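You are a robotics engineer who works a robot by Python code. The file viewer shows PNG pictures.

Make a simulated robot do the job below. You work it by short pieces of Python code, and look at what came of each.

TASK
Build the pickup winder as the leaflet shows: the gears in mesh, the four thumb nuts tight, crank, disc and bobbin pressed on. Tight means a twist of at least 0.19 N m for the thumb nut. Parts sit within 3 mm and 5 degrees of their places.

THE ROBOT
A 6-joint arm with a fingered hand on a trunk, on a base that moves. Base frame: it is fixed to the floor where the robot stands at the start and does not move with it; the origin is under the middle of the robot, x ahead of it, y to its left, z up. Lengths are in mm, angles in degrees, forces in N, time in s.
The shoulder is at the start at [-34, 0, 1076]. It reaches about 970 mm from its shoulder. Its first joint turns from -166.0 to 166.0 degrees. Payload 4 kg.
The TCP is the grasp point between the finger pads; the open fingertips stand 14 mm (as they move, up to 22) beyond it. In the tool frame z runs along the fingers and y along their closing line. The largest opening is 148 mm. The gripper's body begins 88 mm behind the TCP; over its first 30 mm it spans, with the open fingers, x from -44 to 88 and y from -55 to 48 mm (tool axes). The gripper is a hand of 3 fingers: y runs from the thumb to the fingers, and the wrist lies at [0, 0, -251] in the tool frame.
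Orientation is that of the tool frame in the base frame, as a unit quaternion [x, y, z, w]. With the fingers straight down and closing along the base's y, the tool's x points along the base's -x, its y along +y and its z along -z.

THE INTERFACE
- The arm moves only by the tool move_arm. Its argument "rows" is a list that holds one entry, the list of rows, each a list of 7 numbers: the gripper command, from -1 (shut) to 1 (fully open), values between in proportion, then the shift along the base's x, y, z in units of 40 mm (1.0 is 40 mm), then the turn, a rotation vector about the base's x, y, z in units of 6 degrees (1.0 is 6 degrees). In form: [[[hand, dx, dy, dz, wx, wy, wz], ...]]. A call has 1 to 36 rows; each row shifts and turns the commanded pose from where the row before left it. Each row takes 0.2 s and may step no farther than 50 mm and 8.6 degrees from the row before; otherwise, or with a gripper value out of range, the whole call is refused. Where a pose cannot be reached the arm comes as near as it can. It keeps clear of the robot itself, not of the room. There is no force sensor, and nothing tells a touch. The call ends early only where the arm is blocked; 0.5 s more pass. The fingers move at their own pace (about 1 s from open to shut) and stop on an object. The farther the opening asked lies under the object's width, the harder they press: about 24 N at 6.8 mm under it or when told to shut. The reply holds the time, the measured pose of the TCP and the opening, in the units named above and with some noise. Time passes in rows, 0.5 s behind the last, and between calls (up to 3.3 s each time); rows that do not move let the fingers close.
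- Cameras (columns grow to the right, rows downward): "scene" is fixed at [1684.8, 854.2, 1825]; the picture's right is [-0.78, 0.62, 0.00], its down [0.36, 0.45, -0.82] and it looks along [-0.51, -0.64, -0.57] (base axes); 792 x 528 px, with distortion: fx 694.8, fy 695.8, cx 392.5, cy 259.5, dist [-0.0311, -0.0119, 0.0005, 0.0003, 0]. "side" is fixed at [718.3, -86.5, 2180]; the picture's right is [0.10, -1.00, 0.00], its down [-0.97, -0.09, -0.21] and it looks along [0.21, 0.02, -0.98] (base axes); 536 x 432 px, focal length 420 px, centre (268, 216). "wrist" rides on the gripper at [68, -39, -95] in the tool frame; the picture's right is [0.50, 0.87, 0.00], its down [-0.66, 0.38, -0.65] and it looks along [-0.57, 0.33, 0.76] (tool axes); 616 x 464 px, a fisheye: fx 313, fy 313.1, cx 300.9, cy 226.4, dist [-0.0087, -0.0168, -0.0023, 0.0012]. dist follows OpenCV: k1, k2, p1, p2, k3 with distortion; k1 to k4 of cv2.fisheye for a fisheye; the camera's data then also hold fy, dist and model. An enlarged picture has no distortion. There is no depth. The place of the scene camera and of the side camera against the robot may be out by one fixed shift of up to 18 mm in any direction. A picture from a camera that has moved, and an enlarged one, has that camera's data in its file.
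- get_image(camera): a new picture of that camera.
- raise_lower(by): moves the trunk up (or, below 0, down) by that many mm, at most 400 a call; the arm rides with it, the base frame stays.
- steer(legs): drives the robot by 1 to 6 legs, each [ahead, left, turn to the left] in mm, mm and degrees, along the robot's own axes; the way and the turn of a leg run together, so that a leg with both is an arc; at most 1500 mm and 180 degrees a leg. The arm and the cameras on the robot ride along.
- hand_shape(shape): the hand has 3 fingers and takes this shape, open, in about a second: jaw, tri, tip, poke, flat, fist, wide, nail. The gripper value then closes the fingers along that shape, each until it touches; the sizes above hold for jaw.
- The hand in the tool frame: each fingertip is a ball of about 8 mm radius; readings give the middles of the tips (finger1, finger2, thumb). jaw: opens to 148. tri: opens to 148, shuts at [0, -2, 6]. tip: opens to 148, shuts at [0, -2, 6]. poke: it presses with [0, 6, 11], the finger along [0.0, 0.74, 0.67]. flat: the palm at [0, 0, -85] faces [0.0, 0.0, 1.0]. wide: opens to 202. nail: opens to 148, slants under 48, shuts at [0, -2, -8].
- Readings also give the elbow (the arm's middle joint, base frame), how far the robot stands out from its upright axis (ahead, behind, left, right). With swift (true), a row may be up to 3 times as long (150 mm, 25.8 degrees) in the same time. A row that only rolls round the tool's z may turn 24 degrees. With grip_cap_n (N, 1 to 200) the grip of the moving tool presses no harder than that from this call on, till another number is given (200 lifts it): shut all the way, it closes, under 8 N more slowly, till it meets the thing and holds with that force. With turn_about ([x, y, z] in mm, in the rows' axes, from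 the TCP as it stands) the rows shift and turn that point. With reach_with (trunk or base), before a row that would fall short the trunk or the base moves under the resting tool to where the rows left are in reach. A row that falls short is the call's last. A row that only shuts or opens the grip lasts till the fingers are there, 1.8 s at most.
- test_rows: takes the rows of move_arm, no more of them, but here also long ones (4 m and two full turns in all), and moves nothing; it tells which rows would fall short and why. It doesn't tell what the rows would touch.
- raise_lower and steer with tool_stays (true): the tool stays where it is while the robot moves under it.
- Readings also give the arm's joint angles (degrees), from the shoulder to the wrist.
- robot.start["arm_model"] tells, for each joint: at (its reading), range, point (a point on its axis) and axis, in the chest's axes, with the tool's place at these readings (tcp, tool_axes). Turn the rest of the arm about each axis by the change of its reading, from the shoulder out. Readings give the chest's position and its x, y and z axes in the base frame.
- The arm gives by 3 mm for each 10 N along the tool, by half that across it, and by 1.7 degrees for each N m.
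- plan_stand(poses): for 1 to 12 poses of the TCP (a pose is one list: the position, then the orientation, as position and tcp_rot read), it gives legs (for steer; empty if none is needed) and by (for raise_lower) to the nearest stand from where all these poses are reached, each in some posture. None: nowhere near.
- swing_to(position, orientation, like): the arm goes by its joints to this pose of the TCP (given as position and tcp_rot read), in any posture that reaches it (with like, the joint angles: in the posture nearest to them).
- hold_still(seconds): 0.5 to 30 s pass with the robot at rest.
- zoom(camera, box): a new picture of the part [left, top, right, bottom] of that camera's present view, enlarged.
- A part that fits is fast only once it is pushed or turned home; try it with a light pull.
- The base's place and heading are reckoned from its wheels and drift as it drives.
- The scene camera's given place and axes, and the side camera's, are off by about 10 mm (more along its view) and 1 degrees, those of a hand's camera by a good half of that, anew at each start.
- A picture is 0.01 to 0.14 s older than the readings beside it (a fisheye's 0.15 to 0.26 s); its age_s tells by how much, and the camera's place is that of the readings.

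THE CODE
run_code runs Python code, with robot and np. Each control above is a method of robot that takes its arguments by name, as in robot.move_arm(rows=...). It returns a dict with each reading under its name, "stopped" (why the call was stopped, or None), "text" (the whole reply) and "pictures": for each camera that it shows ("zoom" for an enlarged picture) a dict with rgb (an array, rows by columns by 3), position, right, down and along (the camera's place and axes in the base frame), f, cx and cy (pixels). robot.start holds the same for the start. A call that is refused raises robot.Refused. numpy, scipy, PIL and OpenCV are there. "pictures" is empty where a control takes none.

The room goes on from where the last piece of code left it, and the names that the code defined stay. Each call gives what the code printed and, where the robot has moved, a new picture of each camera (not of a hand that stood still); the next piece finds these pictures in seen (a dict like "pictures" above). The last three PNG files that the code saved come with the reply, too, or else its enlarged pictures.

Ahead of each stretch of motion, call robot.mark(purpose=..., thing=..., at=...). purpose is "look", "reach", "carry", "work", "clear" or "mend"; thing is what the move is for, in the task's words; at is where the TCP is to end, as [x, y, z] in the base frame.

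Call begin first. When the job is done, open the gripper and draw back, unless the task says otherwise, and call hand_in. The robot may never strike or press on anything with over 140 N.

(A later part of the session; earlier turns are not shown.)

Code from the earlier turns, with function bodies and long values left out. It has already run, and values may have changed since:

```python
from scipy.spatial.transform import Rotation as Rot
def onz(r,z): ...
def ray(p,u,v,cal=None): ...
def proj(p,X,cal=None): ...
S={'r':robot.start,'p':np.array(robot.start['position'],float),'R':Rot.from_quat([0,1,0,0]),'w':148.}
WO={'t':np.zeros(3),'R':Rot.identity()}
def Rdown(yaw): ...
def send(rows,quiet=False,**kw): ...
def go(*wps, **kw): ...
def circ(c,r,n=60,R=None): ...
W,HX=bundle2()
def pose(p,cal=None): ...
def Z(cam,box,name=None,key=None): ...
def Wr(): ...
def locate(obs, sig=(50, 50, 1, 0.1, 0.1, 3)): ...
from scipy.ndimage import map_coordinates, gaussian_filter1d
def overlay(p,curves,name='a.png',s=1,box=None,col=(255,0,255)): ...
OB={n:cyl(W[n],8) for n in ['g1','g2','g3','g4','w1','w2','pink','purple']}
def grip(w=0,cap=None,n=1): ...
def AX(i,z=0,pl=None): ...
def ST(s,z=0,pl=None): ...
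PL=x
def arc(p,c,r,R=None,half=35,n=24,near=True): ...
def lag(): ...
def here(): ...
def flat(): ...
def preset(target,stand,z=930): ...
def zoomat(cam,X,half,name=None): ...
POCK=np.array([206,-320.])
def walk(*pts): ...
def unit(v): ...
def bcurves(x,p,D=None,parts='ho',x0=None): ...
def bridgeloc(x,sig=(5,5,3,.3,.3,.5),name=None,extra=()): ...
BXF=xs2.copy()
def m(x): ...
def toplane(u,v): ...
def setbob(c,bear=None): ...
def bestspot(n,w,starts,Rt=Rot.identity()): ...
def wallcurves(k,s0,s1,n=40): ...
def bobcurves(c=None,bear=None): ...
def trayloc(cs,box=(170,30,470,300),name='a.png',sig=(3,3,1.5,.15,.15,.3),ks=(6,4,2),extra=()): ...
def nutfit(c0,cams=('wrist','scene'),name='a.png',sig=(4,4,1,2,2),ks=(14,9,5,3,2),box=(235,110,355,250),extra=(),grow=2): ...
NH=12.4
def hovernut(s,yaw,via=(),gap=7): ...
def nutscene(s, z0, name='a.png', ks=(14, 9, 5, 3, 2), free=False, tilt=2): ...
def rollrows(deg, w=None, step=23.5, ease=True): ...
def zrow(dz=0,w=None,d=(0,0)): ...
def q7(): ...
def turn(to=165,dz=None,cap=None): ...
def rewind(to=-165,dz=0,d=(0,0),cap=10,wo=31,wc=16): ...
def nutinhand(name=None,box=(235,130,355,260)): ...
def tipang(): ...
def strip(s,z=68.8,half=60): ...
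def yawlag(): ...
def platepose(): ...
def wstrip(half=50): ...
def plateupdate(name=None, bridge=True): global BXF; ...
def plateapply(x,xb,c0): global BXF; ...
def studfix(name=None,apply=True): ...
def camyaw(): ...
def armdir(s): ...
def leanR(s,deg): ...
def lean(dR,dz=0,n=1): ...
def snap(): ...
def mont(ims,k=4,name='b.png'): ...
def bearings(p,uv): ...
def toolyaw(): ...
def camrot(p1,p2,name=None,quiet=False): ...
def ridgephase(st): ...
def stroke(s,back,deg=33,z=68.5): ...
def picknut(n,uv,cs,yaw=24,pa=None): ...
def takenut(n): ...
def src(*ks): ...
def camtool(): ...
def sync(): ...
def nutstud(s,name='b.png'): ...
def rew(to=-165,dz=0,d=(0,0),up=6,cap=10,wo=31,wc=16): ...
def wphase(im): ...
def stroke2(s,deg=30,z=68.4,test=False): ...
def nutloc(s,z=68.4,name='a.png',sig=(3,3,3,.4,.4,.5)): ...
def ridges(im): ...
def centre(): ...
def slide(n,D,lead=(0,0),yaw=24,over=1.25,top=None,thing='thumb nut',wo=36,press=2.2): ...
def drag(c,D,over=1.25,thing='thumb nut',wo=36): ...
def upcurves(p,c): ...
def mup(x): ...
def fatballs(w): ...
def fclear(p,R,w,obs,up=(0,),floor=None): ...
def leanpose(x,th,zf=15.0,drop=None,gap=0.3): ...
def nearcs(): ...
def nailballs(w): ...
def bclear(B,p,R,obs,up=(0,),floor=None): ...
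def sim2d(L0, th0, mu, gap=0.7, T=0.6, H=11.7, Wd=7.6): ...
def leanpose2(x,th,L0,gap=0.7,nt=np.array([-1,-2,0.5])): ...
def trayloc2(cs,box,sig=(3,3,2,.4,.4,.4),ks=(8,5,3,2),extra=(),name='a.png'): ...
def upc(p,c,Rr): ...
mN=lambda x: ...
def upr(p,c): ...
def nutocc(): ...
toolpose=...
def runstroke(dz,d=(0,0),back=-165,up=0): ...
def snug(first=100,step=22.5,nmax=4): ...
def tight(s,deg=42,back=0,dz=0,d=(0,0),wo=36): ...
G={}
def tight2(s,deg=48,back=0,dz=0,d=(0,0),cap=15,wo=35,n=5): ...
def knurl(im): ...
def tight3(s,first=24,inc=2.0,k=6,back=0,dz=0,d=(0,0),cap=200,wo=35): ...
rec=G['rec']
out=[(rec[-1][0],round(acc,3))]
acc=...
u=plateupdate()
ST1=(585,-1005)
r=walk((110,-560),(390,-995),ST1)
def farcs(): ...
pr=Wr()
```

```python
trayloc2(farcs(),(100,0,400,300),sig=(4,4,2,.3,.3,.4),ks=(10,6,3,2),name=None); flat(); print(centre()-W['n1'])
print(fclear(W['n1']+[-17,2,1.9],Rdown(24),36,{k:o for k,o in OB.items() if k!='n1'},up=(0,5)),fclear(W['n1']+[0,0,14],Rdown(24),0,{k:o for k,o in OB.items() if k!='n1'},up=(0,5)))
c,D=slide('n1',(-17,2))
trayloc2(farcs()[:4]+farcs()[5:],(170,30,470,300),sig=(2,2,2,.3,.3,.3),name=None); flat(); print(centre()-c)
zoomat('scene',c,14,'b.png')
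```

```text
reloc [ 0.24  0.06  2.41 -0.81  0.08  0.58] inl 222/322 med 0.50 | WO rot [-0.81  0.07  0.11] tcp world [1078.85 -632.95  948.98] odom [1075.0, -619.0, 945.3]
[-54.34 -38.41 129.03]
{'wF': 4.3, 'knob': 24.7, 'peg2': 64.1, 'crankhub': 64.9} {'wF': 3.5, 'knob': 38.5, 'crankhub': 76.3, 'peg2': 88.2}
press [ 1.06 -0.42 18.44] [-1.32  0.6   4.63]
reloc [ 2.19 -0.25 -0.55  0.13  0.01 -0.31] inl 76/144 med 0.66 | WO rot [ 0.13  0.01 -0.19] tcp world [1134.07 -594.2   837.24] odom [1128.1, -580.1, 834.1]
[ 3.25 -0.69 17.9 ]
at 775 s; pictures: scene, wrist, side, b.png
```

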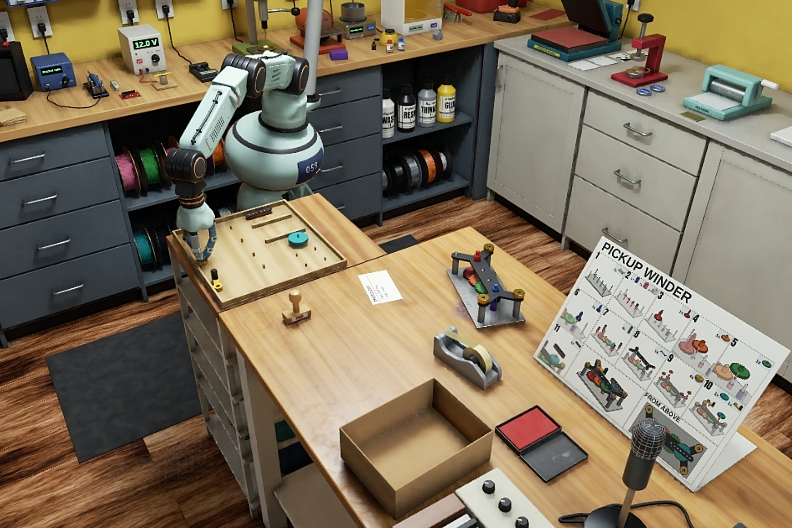

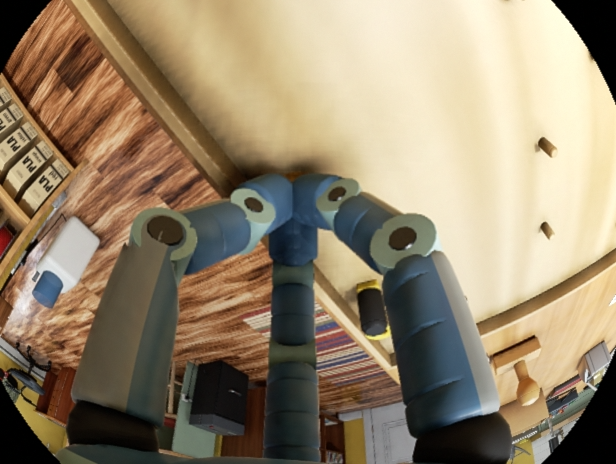

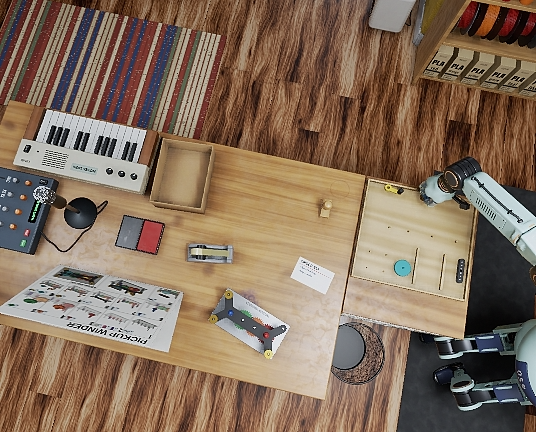

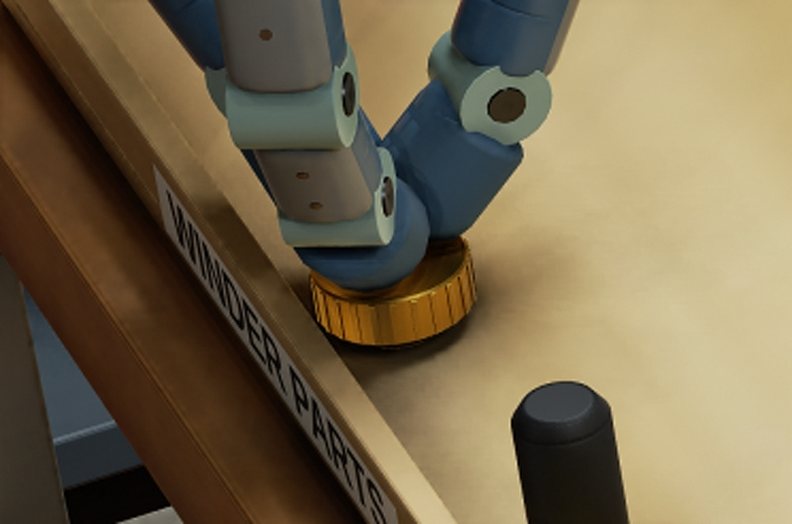

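```python
pa=Z('wrist',(170,30,470,300),'a.png'); pr=Wr(); print(S['r']['fingertips'],S['r']['text'][-400:])
cs1=farcs()[:4]+wallcurves('wL',0,160,50)+[arc(pr,W['n1']-[0,0,8.3],13.05,None,30,20),circ(W['knob'],5.7,20)]
overlay(pr,cs1,'b.png',2)
```

```text
[[5.4, 1.7, 6.4], [-5.7, 2.0, 6.7], [-0.2, -7.6, 5.7]] s: [74.1, 63.3, 0.0, 48.6, 10.5, 65.8, -79.5]
elbow: [861.0, -774.5, 1193.2]
joints allow a turn about the tool's z of: [250.0, -90.0]
trunk travel left (down, up): [-228.0, 88.0]
robot x, y, heading: [580.0, -980.7, 112.7]
stands out: [260.0, 301.0, 360.0, 710.0]
chest position: [605.6, -1040.6, 1082.7]
chest axes: [[-0.378, 0.9107, -0.1667], [-0.9235, -0.3835, -0.0009], [-0.0648, 0.1536, 0.986]]
at 775 s; pictures: a.png, b.png
```

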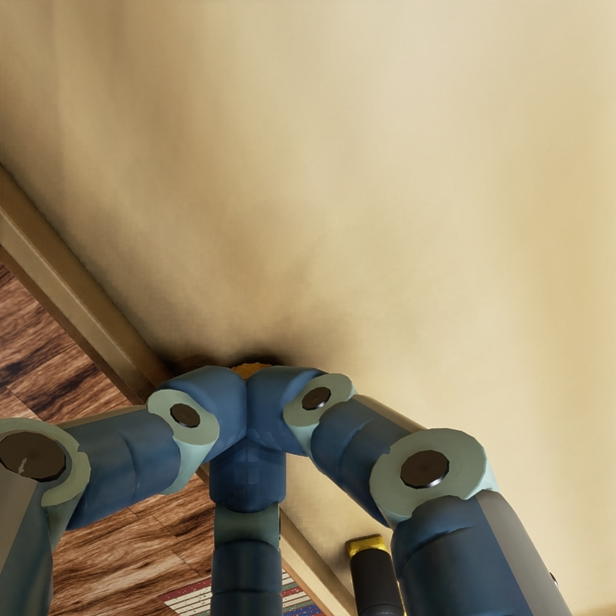

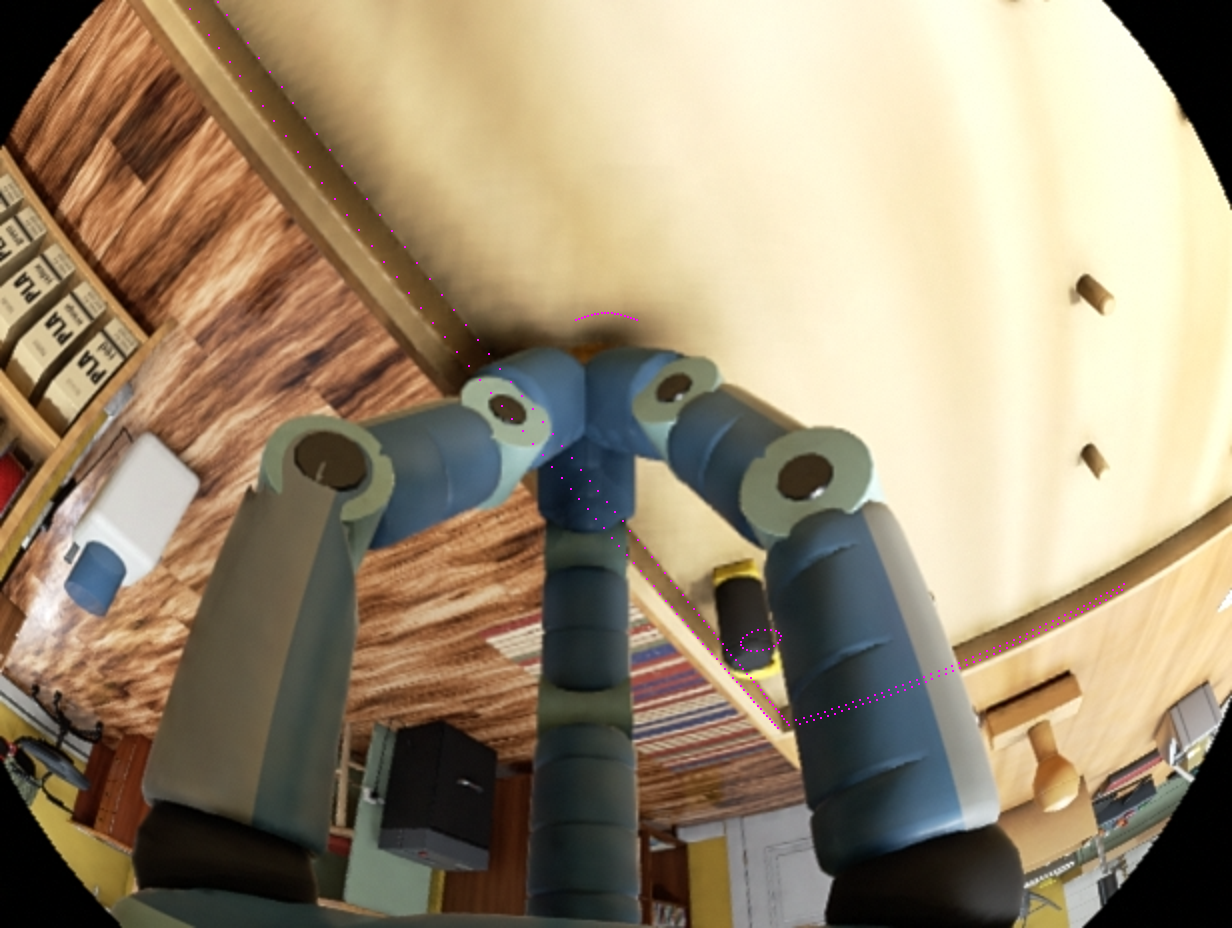

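```python
pz=Z('wrist',(340,290,410,380),'c.png')
o,_=pose(pa); e_=unit((o-W['n1'])*[1,1,0])
locate([(pr,W['knob'],(373,329.5)),(pa,W['n1']+e_*13-[0,0,8.3],(249,363))],sig=(8,8,3,.2,.2,.3))
trayloc2(cs1,(170,30,470,300),sig=(2,2,2,.3,.3,.3),ks=(4,3,2),name='b.png'); flat(); print(centre()-W['n1'])
```

```text
corr [-6.59 -3.19 -2.58  0.    0.01 -0.09] res [[-0.4, -0.0], [0.2, -0.1]]
reloc [ 1.58 -0.38 -0.85  0.12  0.06 -0.24] inl 161/204 med 0.20 | WO rot [ 0.11  0.07 -0.52] tcp world [1129.05 -597.77  833.8 ] odom [1128.1, -580.1, 834.1]
[-1.77 -4.28 14.47]
at 775 s; pictures: c.png, b.png
```

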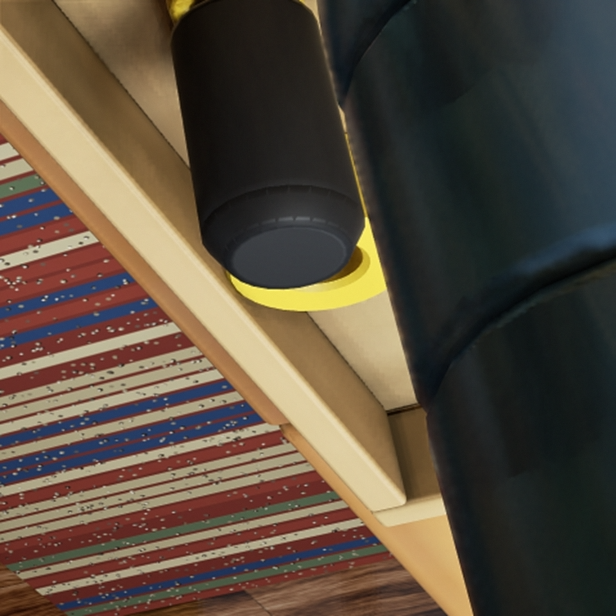

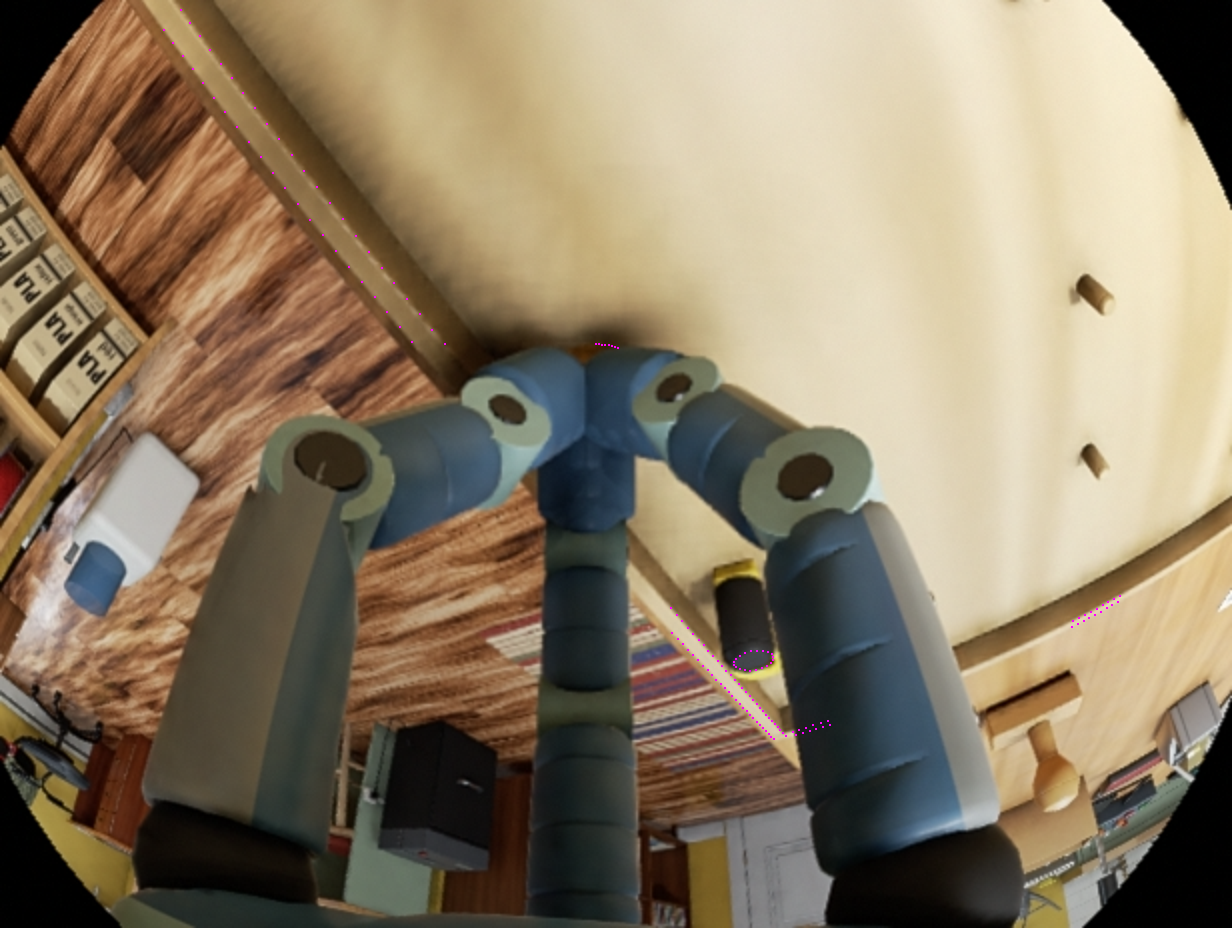

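```python
go(dict(d=[0,0,2.8],n=1),quiet=True); print(lag())
def drag2(c,D,off,over=1.25,thing='thumb nut',wo=36):
    robot.mark(purpose='work',thing=thing,at=[float(v) for v in c+D+[0,0,15]])
    L=np.linalg.norm(D)*over; go(dict(d=D*over,n=int(np.ceil(L/4.5))),dict(n=1),quiet=True); print('slid',lag())
    robot.mark(purpose='reach',thing=thing,at=[float(v) for v in c+D+[0,0,3]])
    go(dict(d=[0,0,6],n=1),dict(d=-D*(over-1.08)+[-off[0],-off[1],3],w=wo,n=2),dict(n=3),quiet=True); print(S['r']['fingertips'])
    return c+D
g=drag2(c,D,(-1.8,-4.3))
pa=Z('wrist',(235,110,355,250)); overlay(pa,[circ(g,13,50),circ(g,4,20)],'a.png'); print(proj(pa,g))
```

```text
[-1.22  0.6   1.93]
slid [ 0.15 -0.5   1.53]
[[23.0, 13.5, 5.7], [-21.7, 13.3, 6.4], [-0.1, -26.1, 6.6]]
[290.42 373.05]
at 778 s; pictures: scene, wrist, side, a.png
```

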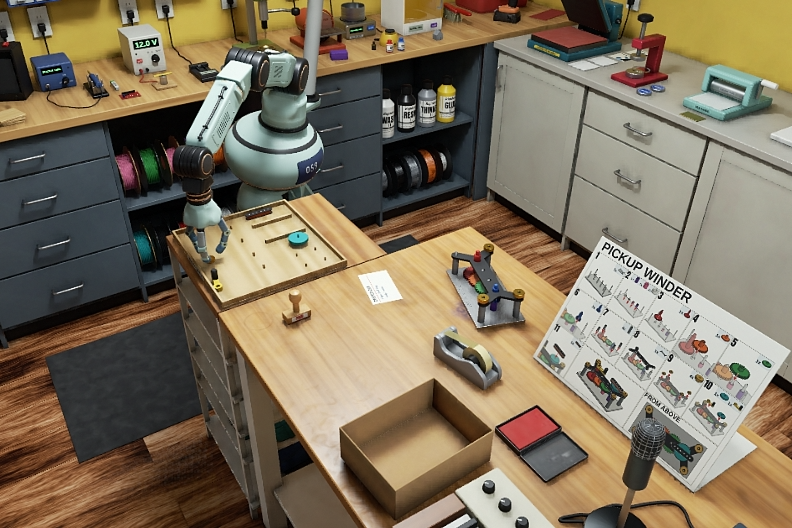

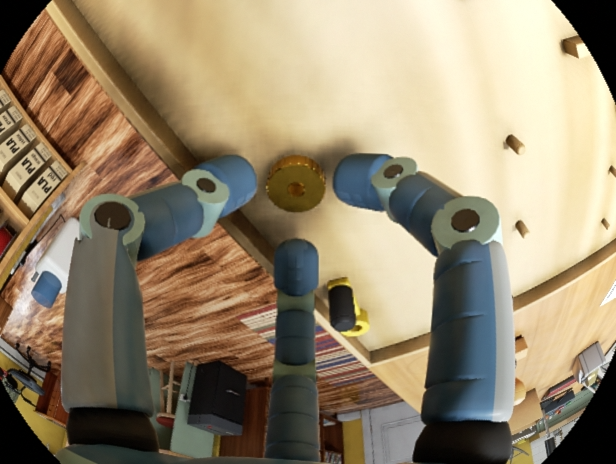

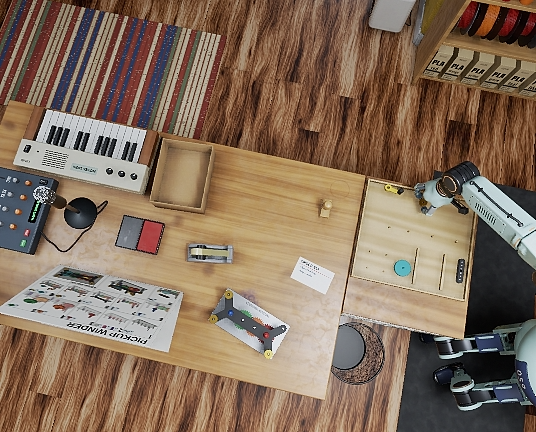

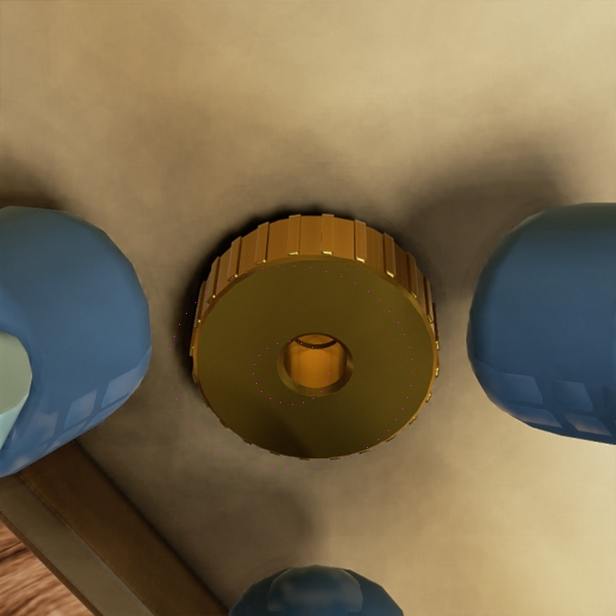

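```python
csF=farcs()[:2]+wallcurves('wL',0,160,50)+[circ(W['knob'],5.7,20)]
trayloc2(csF,(170,30,470,330),sig=(2,2,1.5,.2,.2,.3),ks=(6,4,2),name=None); flat()
X=onz(ray(pa,315,365),819.0); xn=nutfit(X,sig=(2,2,.7,.3,.3),name='c.png'); W['n1']=np.array([*xn[:2],819.0]); OB.pop('n1',None)
d=W['n1']+[0,0,1.7]-centre(); print(d,fclear(W['n1']+[0,0,1.7],Rdown(24),36,OB,up=(0,5)))
r=go(dict(d=[d[0],d[1],-6],n=1),dict(d=[0,0,d[2]+6+1.5],n=3),dict(d=[0,0,-1.5],n=1),dict(n=3),quiet=True); print(r['width'],r['fingertips'],lag())
pr=Wr(); trayloc2(csF+upr(pr,W['n1']),(190,100,400,310),sig=(2,2,1.5,.2,.2,.3),name=None); flat(); print(centre()-W['n1']); mont([snap()],1); zoomat('scene',W['n1'],14,'a.png')
```

```text
reloc [ 1.06 -0.72 -0.1   0.18  0.08 -0.04] inl 145/209 med 0.35 | WO rot [ 0.18  0.08 -0.57] tcp world [1114.48 -591.96  840.6 ] odom [1112.4, -573.7, 841.0]
nut [1114.55 -592.11  818.51   -0.27   -0.08] inl 109/173 med 0.51 tool [-0.07 -0.27 22.09]
[ -0.03   0.34 -19.68] {'wF': 5.3, 'knob': 24.7, 'peg2': 62.7, 'crankhub': 65.3}
35.4 [[23.0, 13.5, 5.7], [-21.7, 13.3, 6.4], [-0.1, -26.1, 6.6]] [-0.26  0.06 -0.09]
reloc [-0.3   2.15 -0.03  0.08  0.11  0.12] inl 325/420 med 0.36 | WO rot [ 0.08  0.11 -0.44] tcp world [1114.28 -590.11  821.07] odom [1112.5, -574.0, 821.5]
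[0.74 0.57 1.15]
at 780 s; pictures: scene, wrist, side, c.png, b.png, a.png
```

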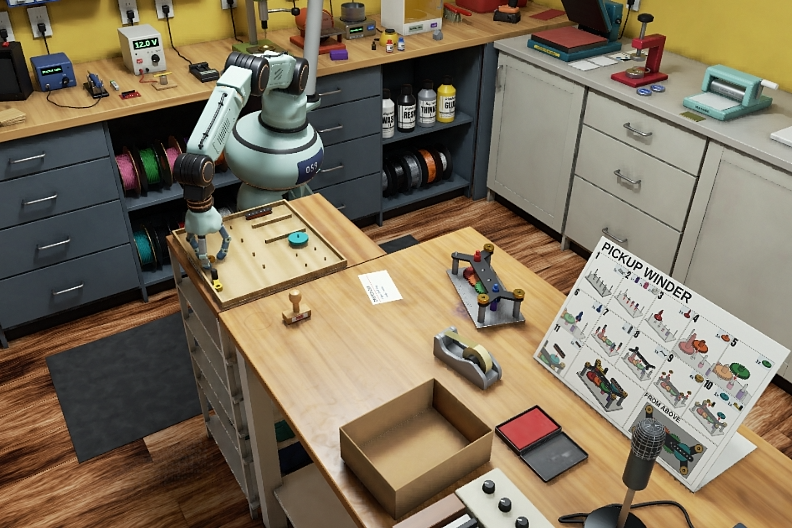

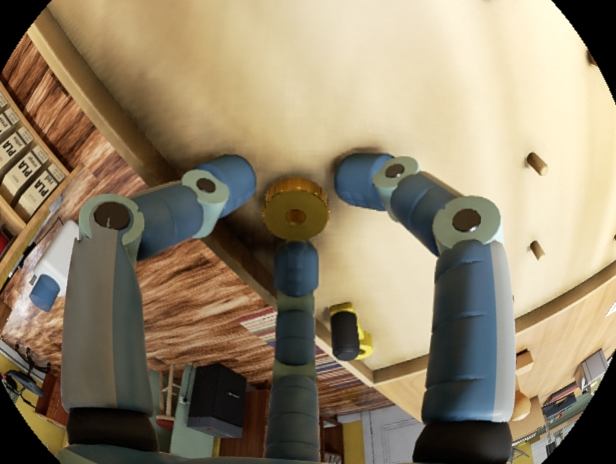

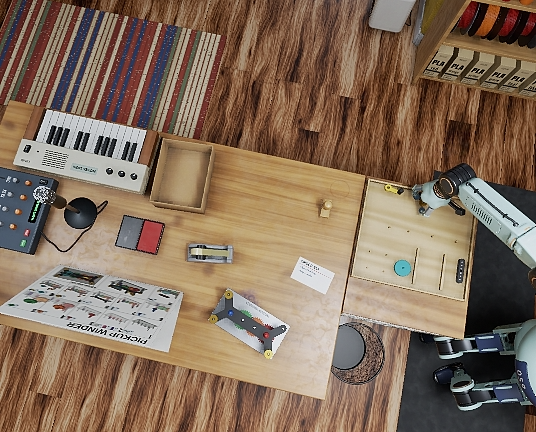

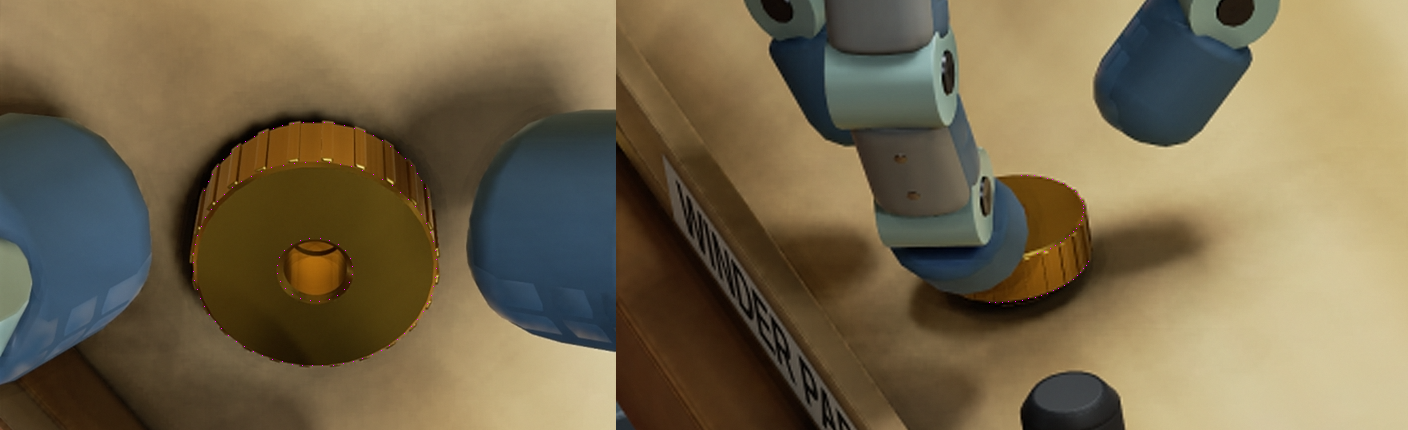

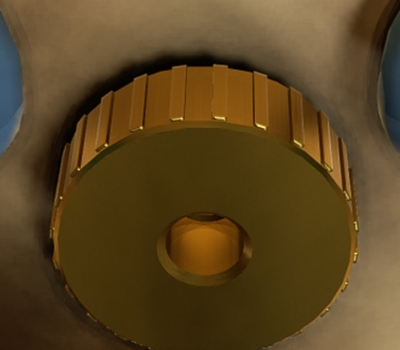

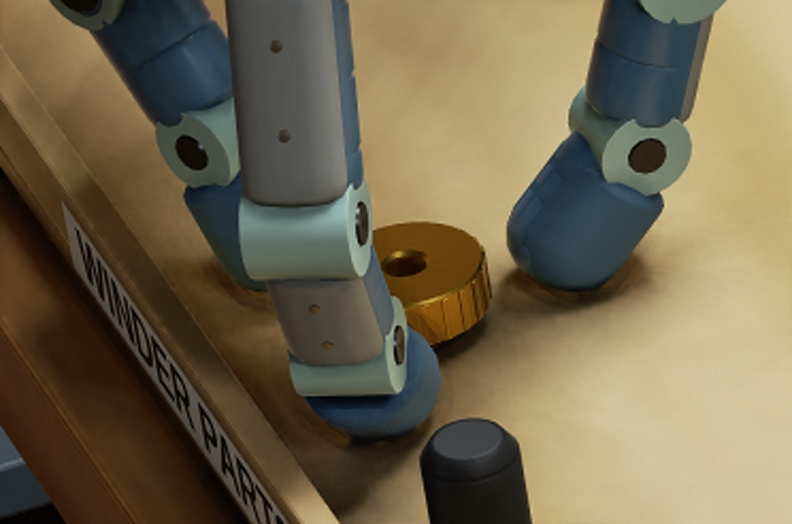

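```python
go(dict(d=[-0.4,-0.4,-0.3],n=1),quiet=True)
r=grip(16,10); i0=snap()
tA=ST('A',85); robot.mark(purpose='carry',thing='thumb nut',at=[float(v) for v in tA])
pp=preset(tA+[-10,-10,0],POCK,945); h0=here(); print(pp)
r=go(dict(d=[0,0,5],n=1),dict(d=[0,0,18],n=1),dict(p=[h0[0]-12,h0[1]-20,900],yaw=34),dict(p=pp,yaw=86),dict(n=1),quiet=True); print(r['width'],r['joint angles'],tipang())
mont([i0,snap()],2)
```

```text
t 781.0 pos [1112.3, -574.0, 822.0] cmd [1112.37 -574.46  821.29] rot err [ 0.76  0.85 -0.11] yaw 23.79 w 19.3 stopped None
  tips [[16.7, 10.2, 7.6], [-17.9, 10.5, 6.7], [0.2, -19.2, 7.3]] q [72.7, 62.2, 0.0, 52.7, 10.7, 62.8, -78.6] base [580.0, -980.7, 112.7]
[np.float64(1020.7489116816209), np.float64(-840.6228222217858), 945]
22.5 [91.5, 24.3, 0.0, 108.1, 12.6, 49.7, -164.2] (array([-1.7,  1.5, -1.9]), np.float64(-0.7), np.float64(18.5))
at 784 s; pictures: scene, wrist, side, b.png
```

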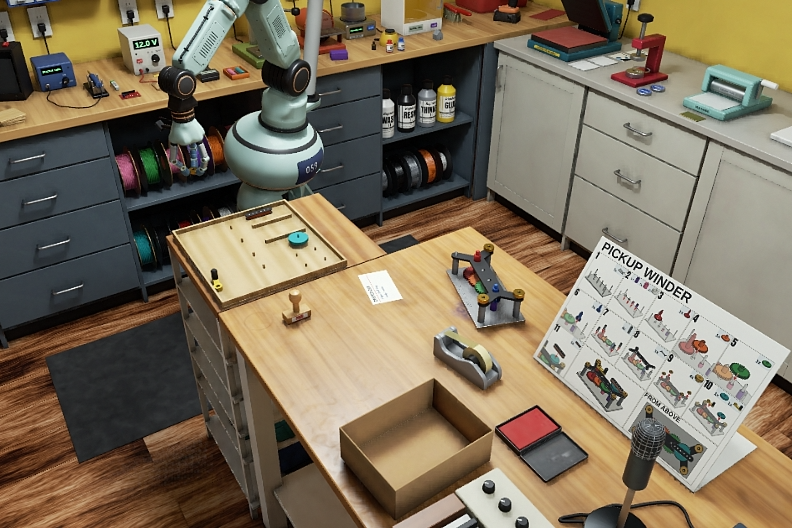

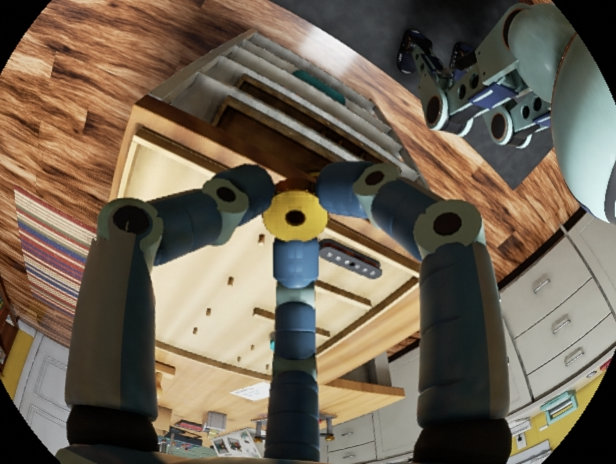

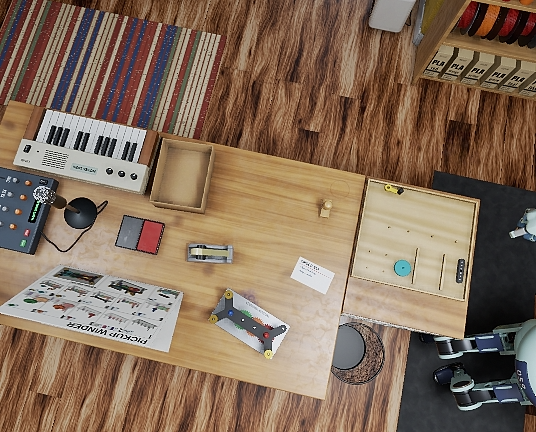

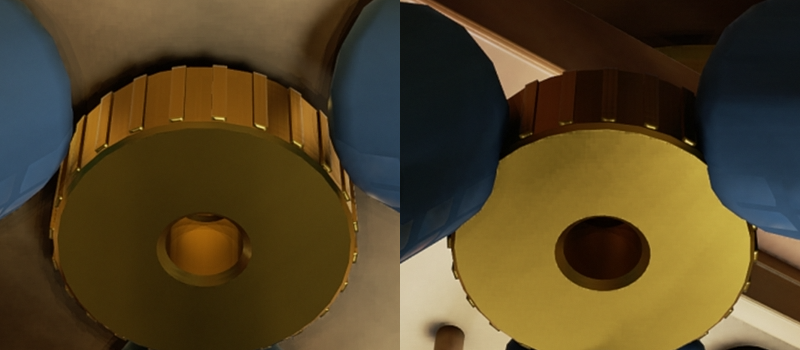

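```python
r=walk((385,-990),(105,-560),POCK)
print(here(),toolyaw())
pr=Wr(); overlay(pr,bcurves(BXF,pr,parts='o')+[circ(ST('A',PL[10]),2,12)],'a.png',2); mont([snap()],1)
```

```text
t 790.8 pos [639.0, -162.0, 945.3] cmd [ 639.  -162.   945.3] rot err [0. 0. 0.] yaw 86.76 w 22.7 stopped None
  tips [[15.1, 9.1, 4.9], [-16.4, 8.9, 5.2], [-0.6, -17.9, 4.7]] q [91.6, 24.1, 0.0, 108.5, 12.8, 49.3, -164.3] base [202.4, -317.2, 112.7]
  chest [226.0, -374.4, 1081.3] out [260.0, 301.0, 358.0, 525.0]
base (array([ 206.19, -326.27]), np.float64(112.256222826001))
[ 643.98 -174.45  944.87] 86.31841029261113
at 791 s; pictures: scene, wrist, side, a.png, b.png
```

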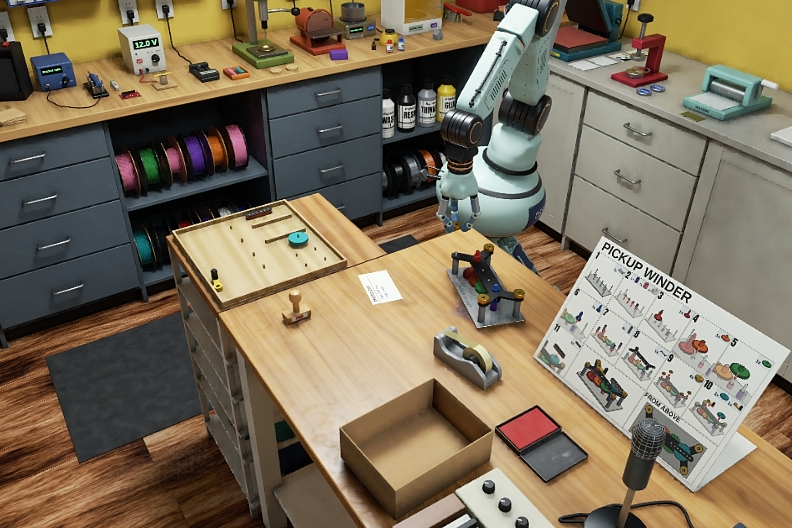

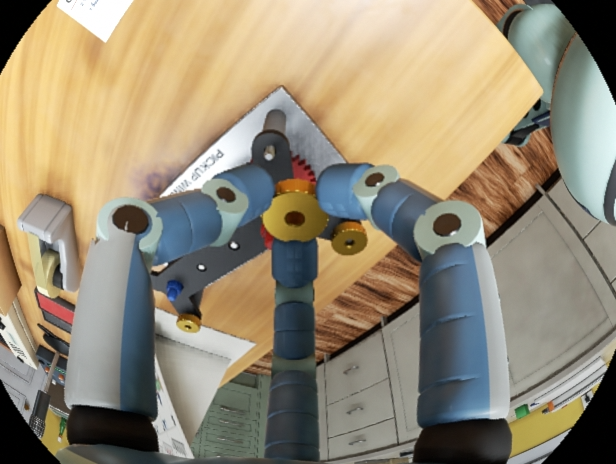

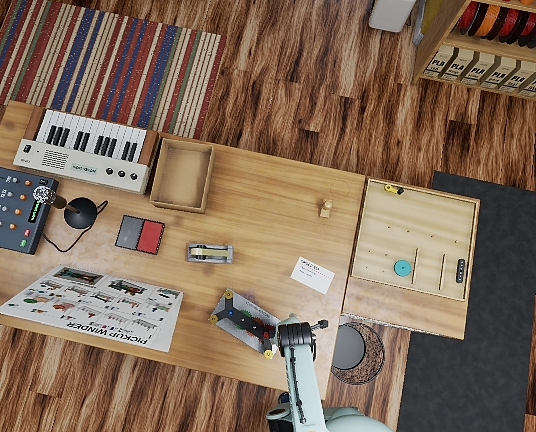

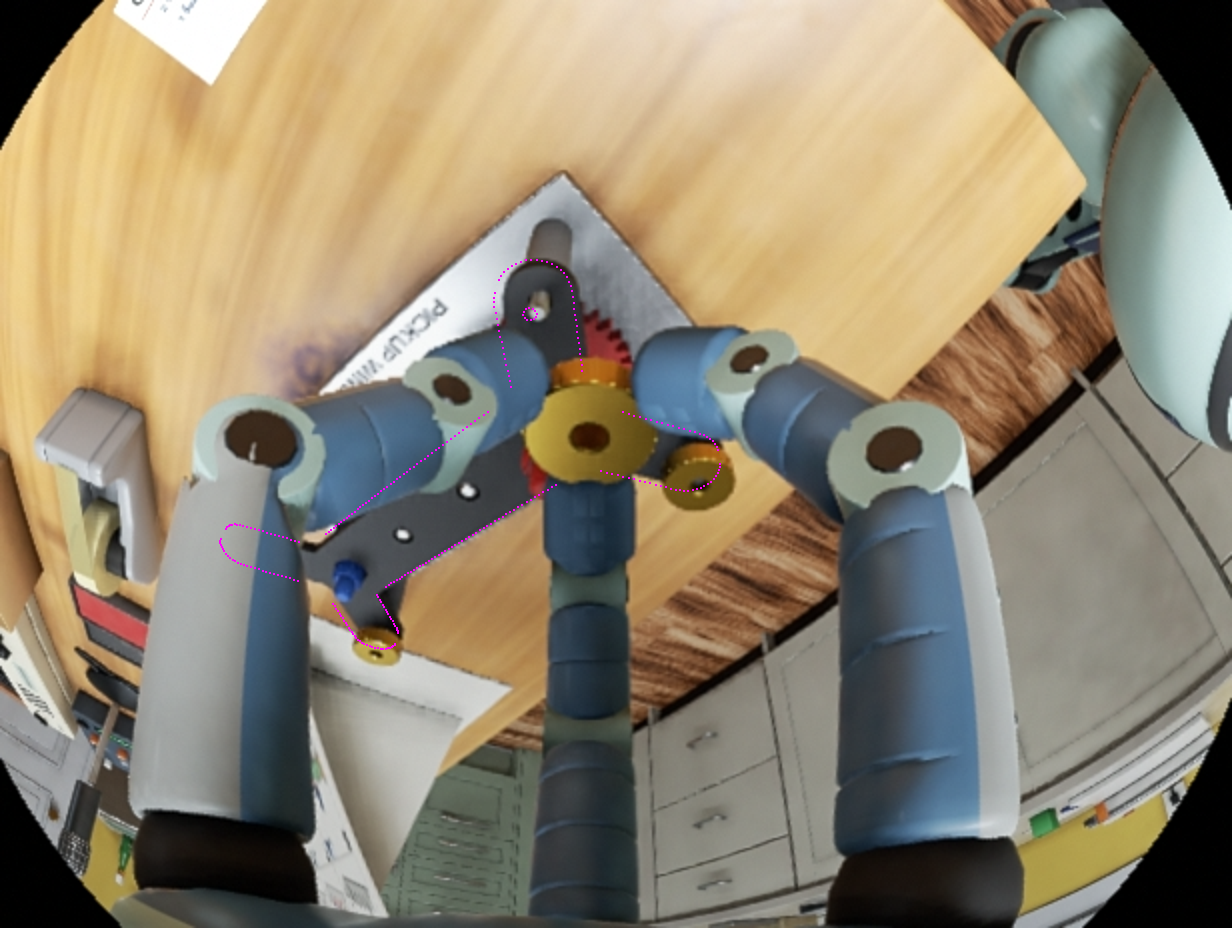

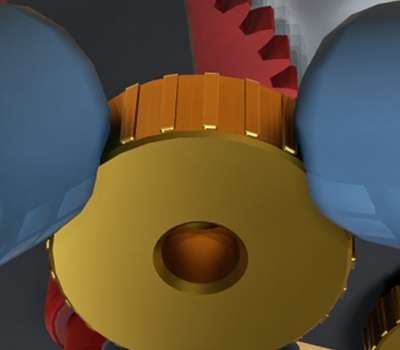

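```python
pr=Wr(); locate([(pr,ST('A',PL[10]),(268.5,156.5)),(pr,AX(2,PL[9]),(233.5,245.5)),(pr,AX(3,PL[9]),(201.5,267.5)),(pr,ST('B',68.3),(349,243)),(pr,ST('D',68.3),(188,326.5))],sig=(10,10,2,.15,.15,1)); flat()
NT=np.array([-1,-1.8,1.5]); bridgeloc(BXF,sig=(2,2,1.5,.3,.3,.4),extra=nutocc())
print(np.degrees(np.arctan2(*armdir('A')[1::-1])))
t,R=camtool(); R1=Rdown(66); d=ST('A',PL[10]+9+NH)-R1.apply(NT)-t
r=go(dict(d=d+[0,0,14],R=R1*R.inv()*WO['R']*S['R']),dict(d=[0,0,-14],n=2),dict(n=3),quiet=True); print(r['width'],r['joint angles'])
bridgeloc(BXF,sig=(3,3,2,.3,.3,.4),extra=nutocc(),name='a.png')
def nutstud2(s):
    global toolpose
    _tp=toolpose; toolpose=camtool
    try: return nutstud(s)
    finally: toolpose=_tp
x,e=nutstud2('A'); print(centre()-ST('A',0))
```

```text
corr [ 2.24  0.35  0.91  0.01  0.   -0.36] res [[-0.2, 0.3], [0.4, -0.3], [-0.2, -0.4], [0.3, 0.1], [-0.3, 0.6]]
reloc [ 0.45 -0.18  0.73  0.11  0.02  0.15] inl 206/322 med 0.27 | WO rot [ 0.11  0.02 -0.65] tcp world [ 646.66 -174.29  946.51] odom [639.0, -162.0, 945.3]
121.41330397069942
23.3 [89.3, 29.5, 0.0, 108.2, 14.0, 42.8, -143.6]
reloc [ 0.77  1.43 -1.02  0.23 -0.5  -1.12] inl 153/211 med 0.40 | WO rot [ 0.24 -0.5  -1.77] tcp world [ 657.31 -157.27  900.19] odom [648.7, -146.3, 900.0]
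nut [ 658.58 -156.28  899.1    -2.42   -1.31   -0.31   -0.31] inl 124/242 med 0.69 tool [ 0.05 -1.94 -0.17] bottom-stud [ 1.07  1.45 74.88] top 87.26416523683258
[ 0.98  2.59 87.1 ]
at 793 s; pictures: scene, wrist, side, a.png, b.png
```

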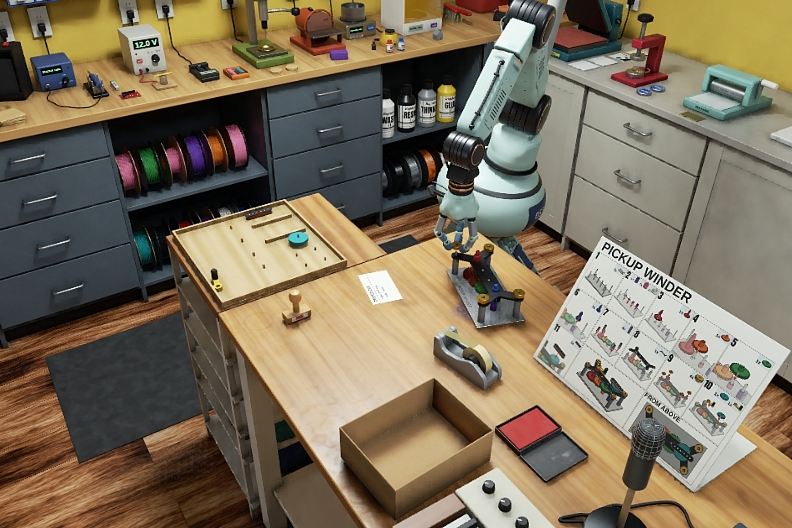

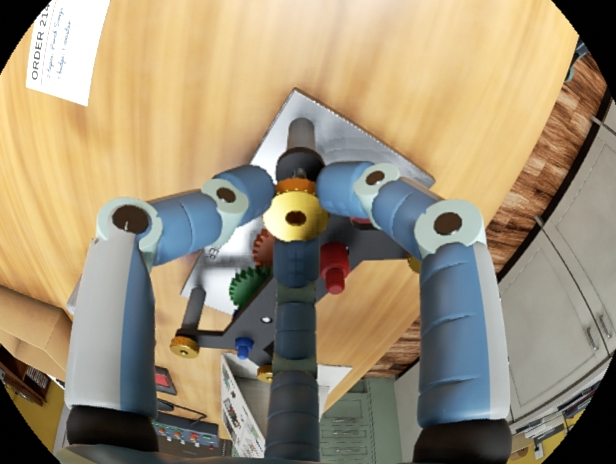

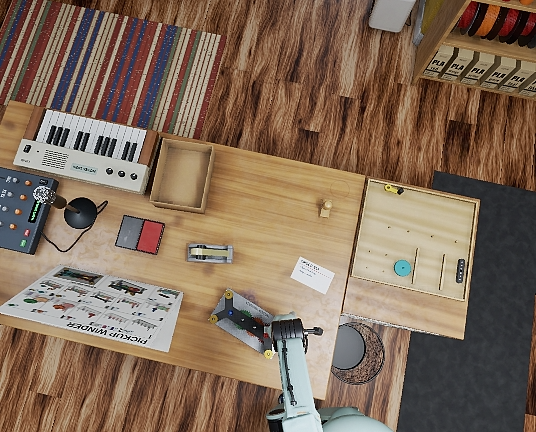

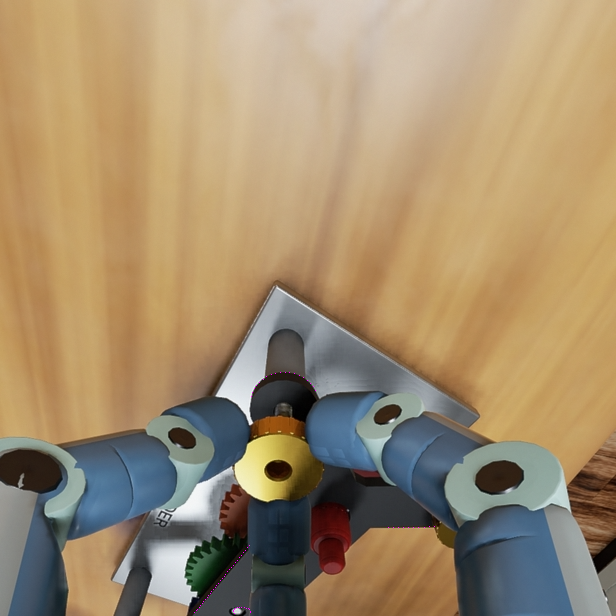

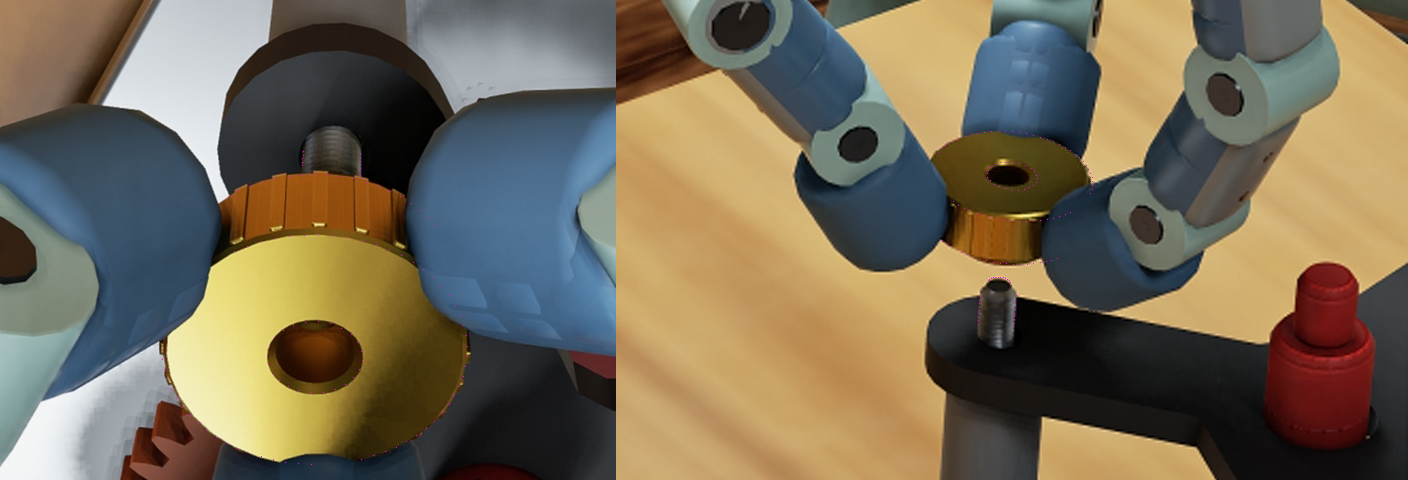

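```python
go(dict(d=[-1.1,-1.6,-7],n=3),dict(n=3))
print(nutstud2('A'))
```

```text
t 794.1 pos [647.7, -147.9, 891.9] cmd [ 648.34 -148.16  891.97] rot err [-0.07  1.    0.08] yaw 66.74 w 23.4 stopped None
  tips [[15.8, 8.8, 4.3], [-16.4, 8.9, 5.2], [-0.6, -17.9, 4.7]] q [89.2, 30.1, 0.0, 108.8, 14.3, 41.7, -144.0] base [202.5, -316.9, 112.7]
nut [ 656.51 -158.5   891.33   -2.2    -1.85    2.43    2.36] inl 101/229 med 0.79 tool [-0.12 -2.02 -0.07] bottom-stud [-3.63 -3.38 67.1 ] top 79.48672070318116
(array([ 656.51, -158.5 ,  891.33,   -2.2 ,   -1.85,    2.43,    2.36]), array([-3.63, -3.38, 67.1 ]))
at 794 s; pictures: scene, wrist, side, b.png
```

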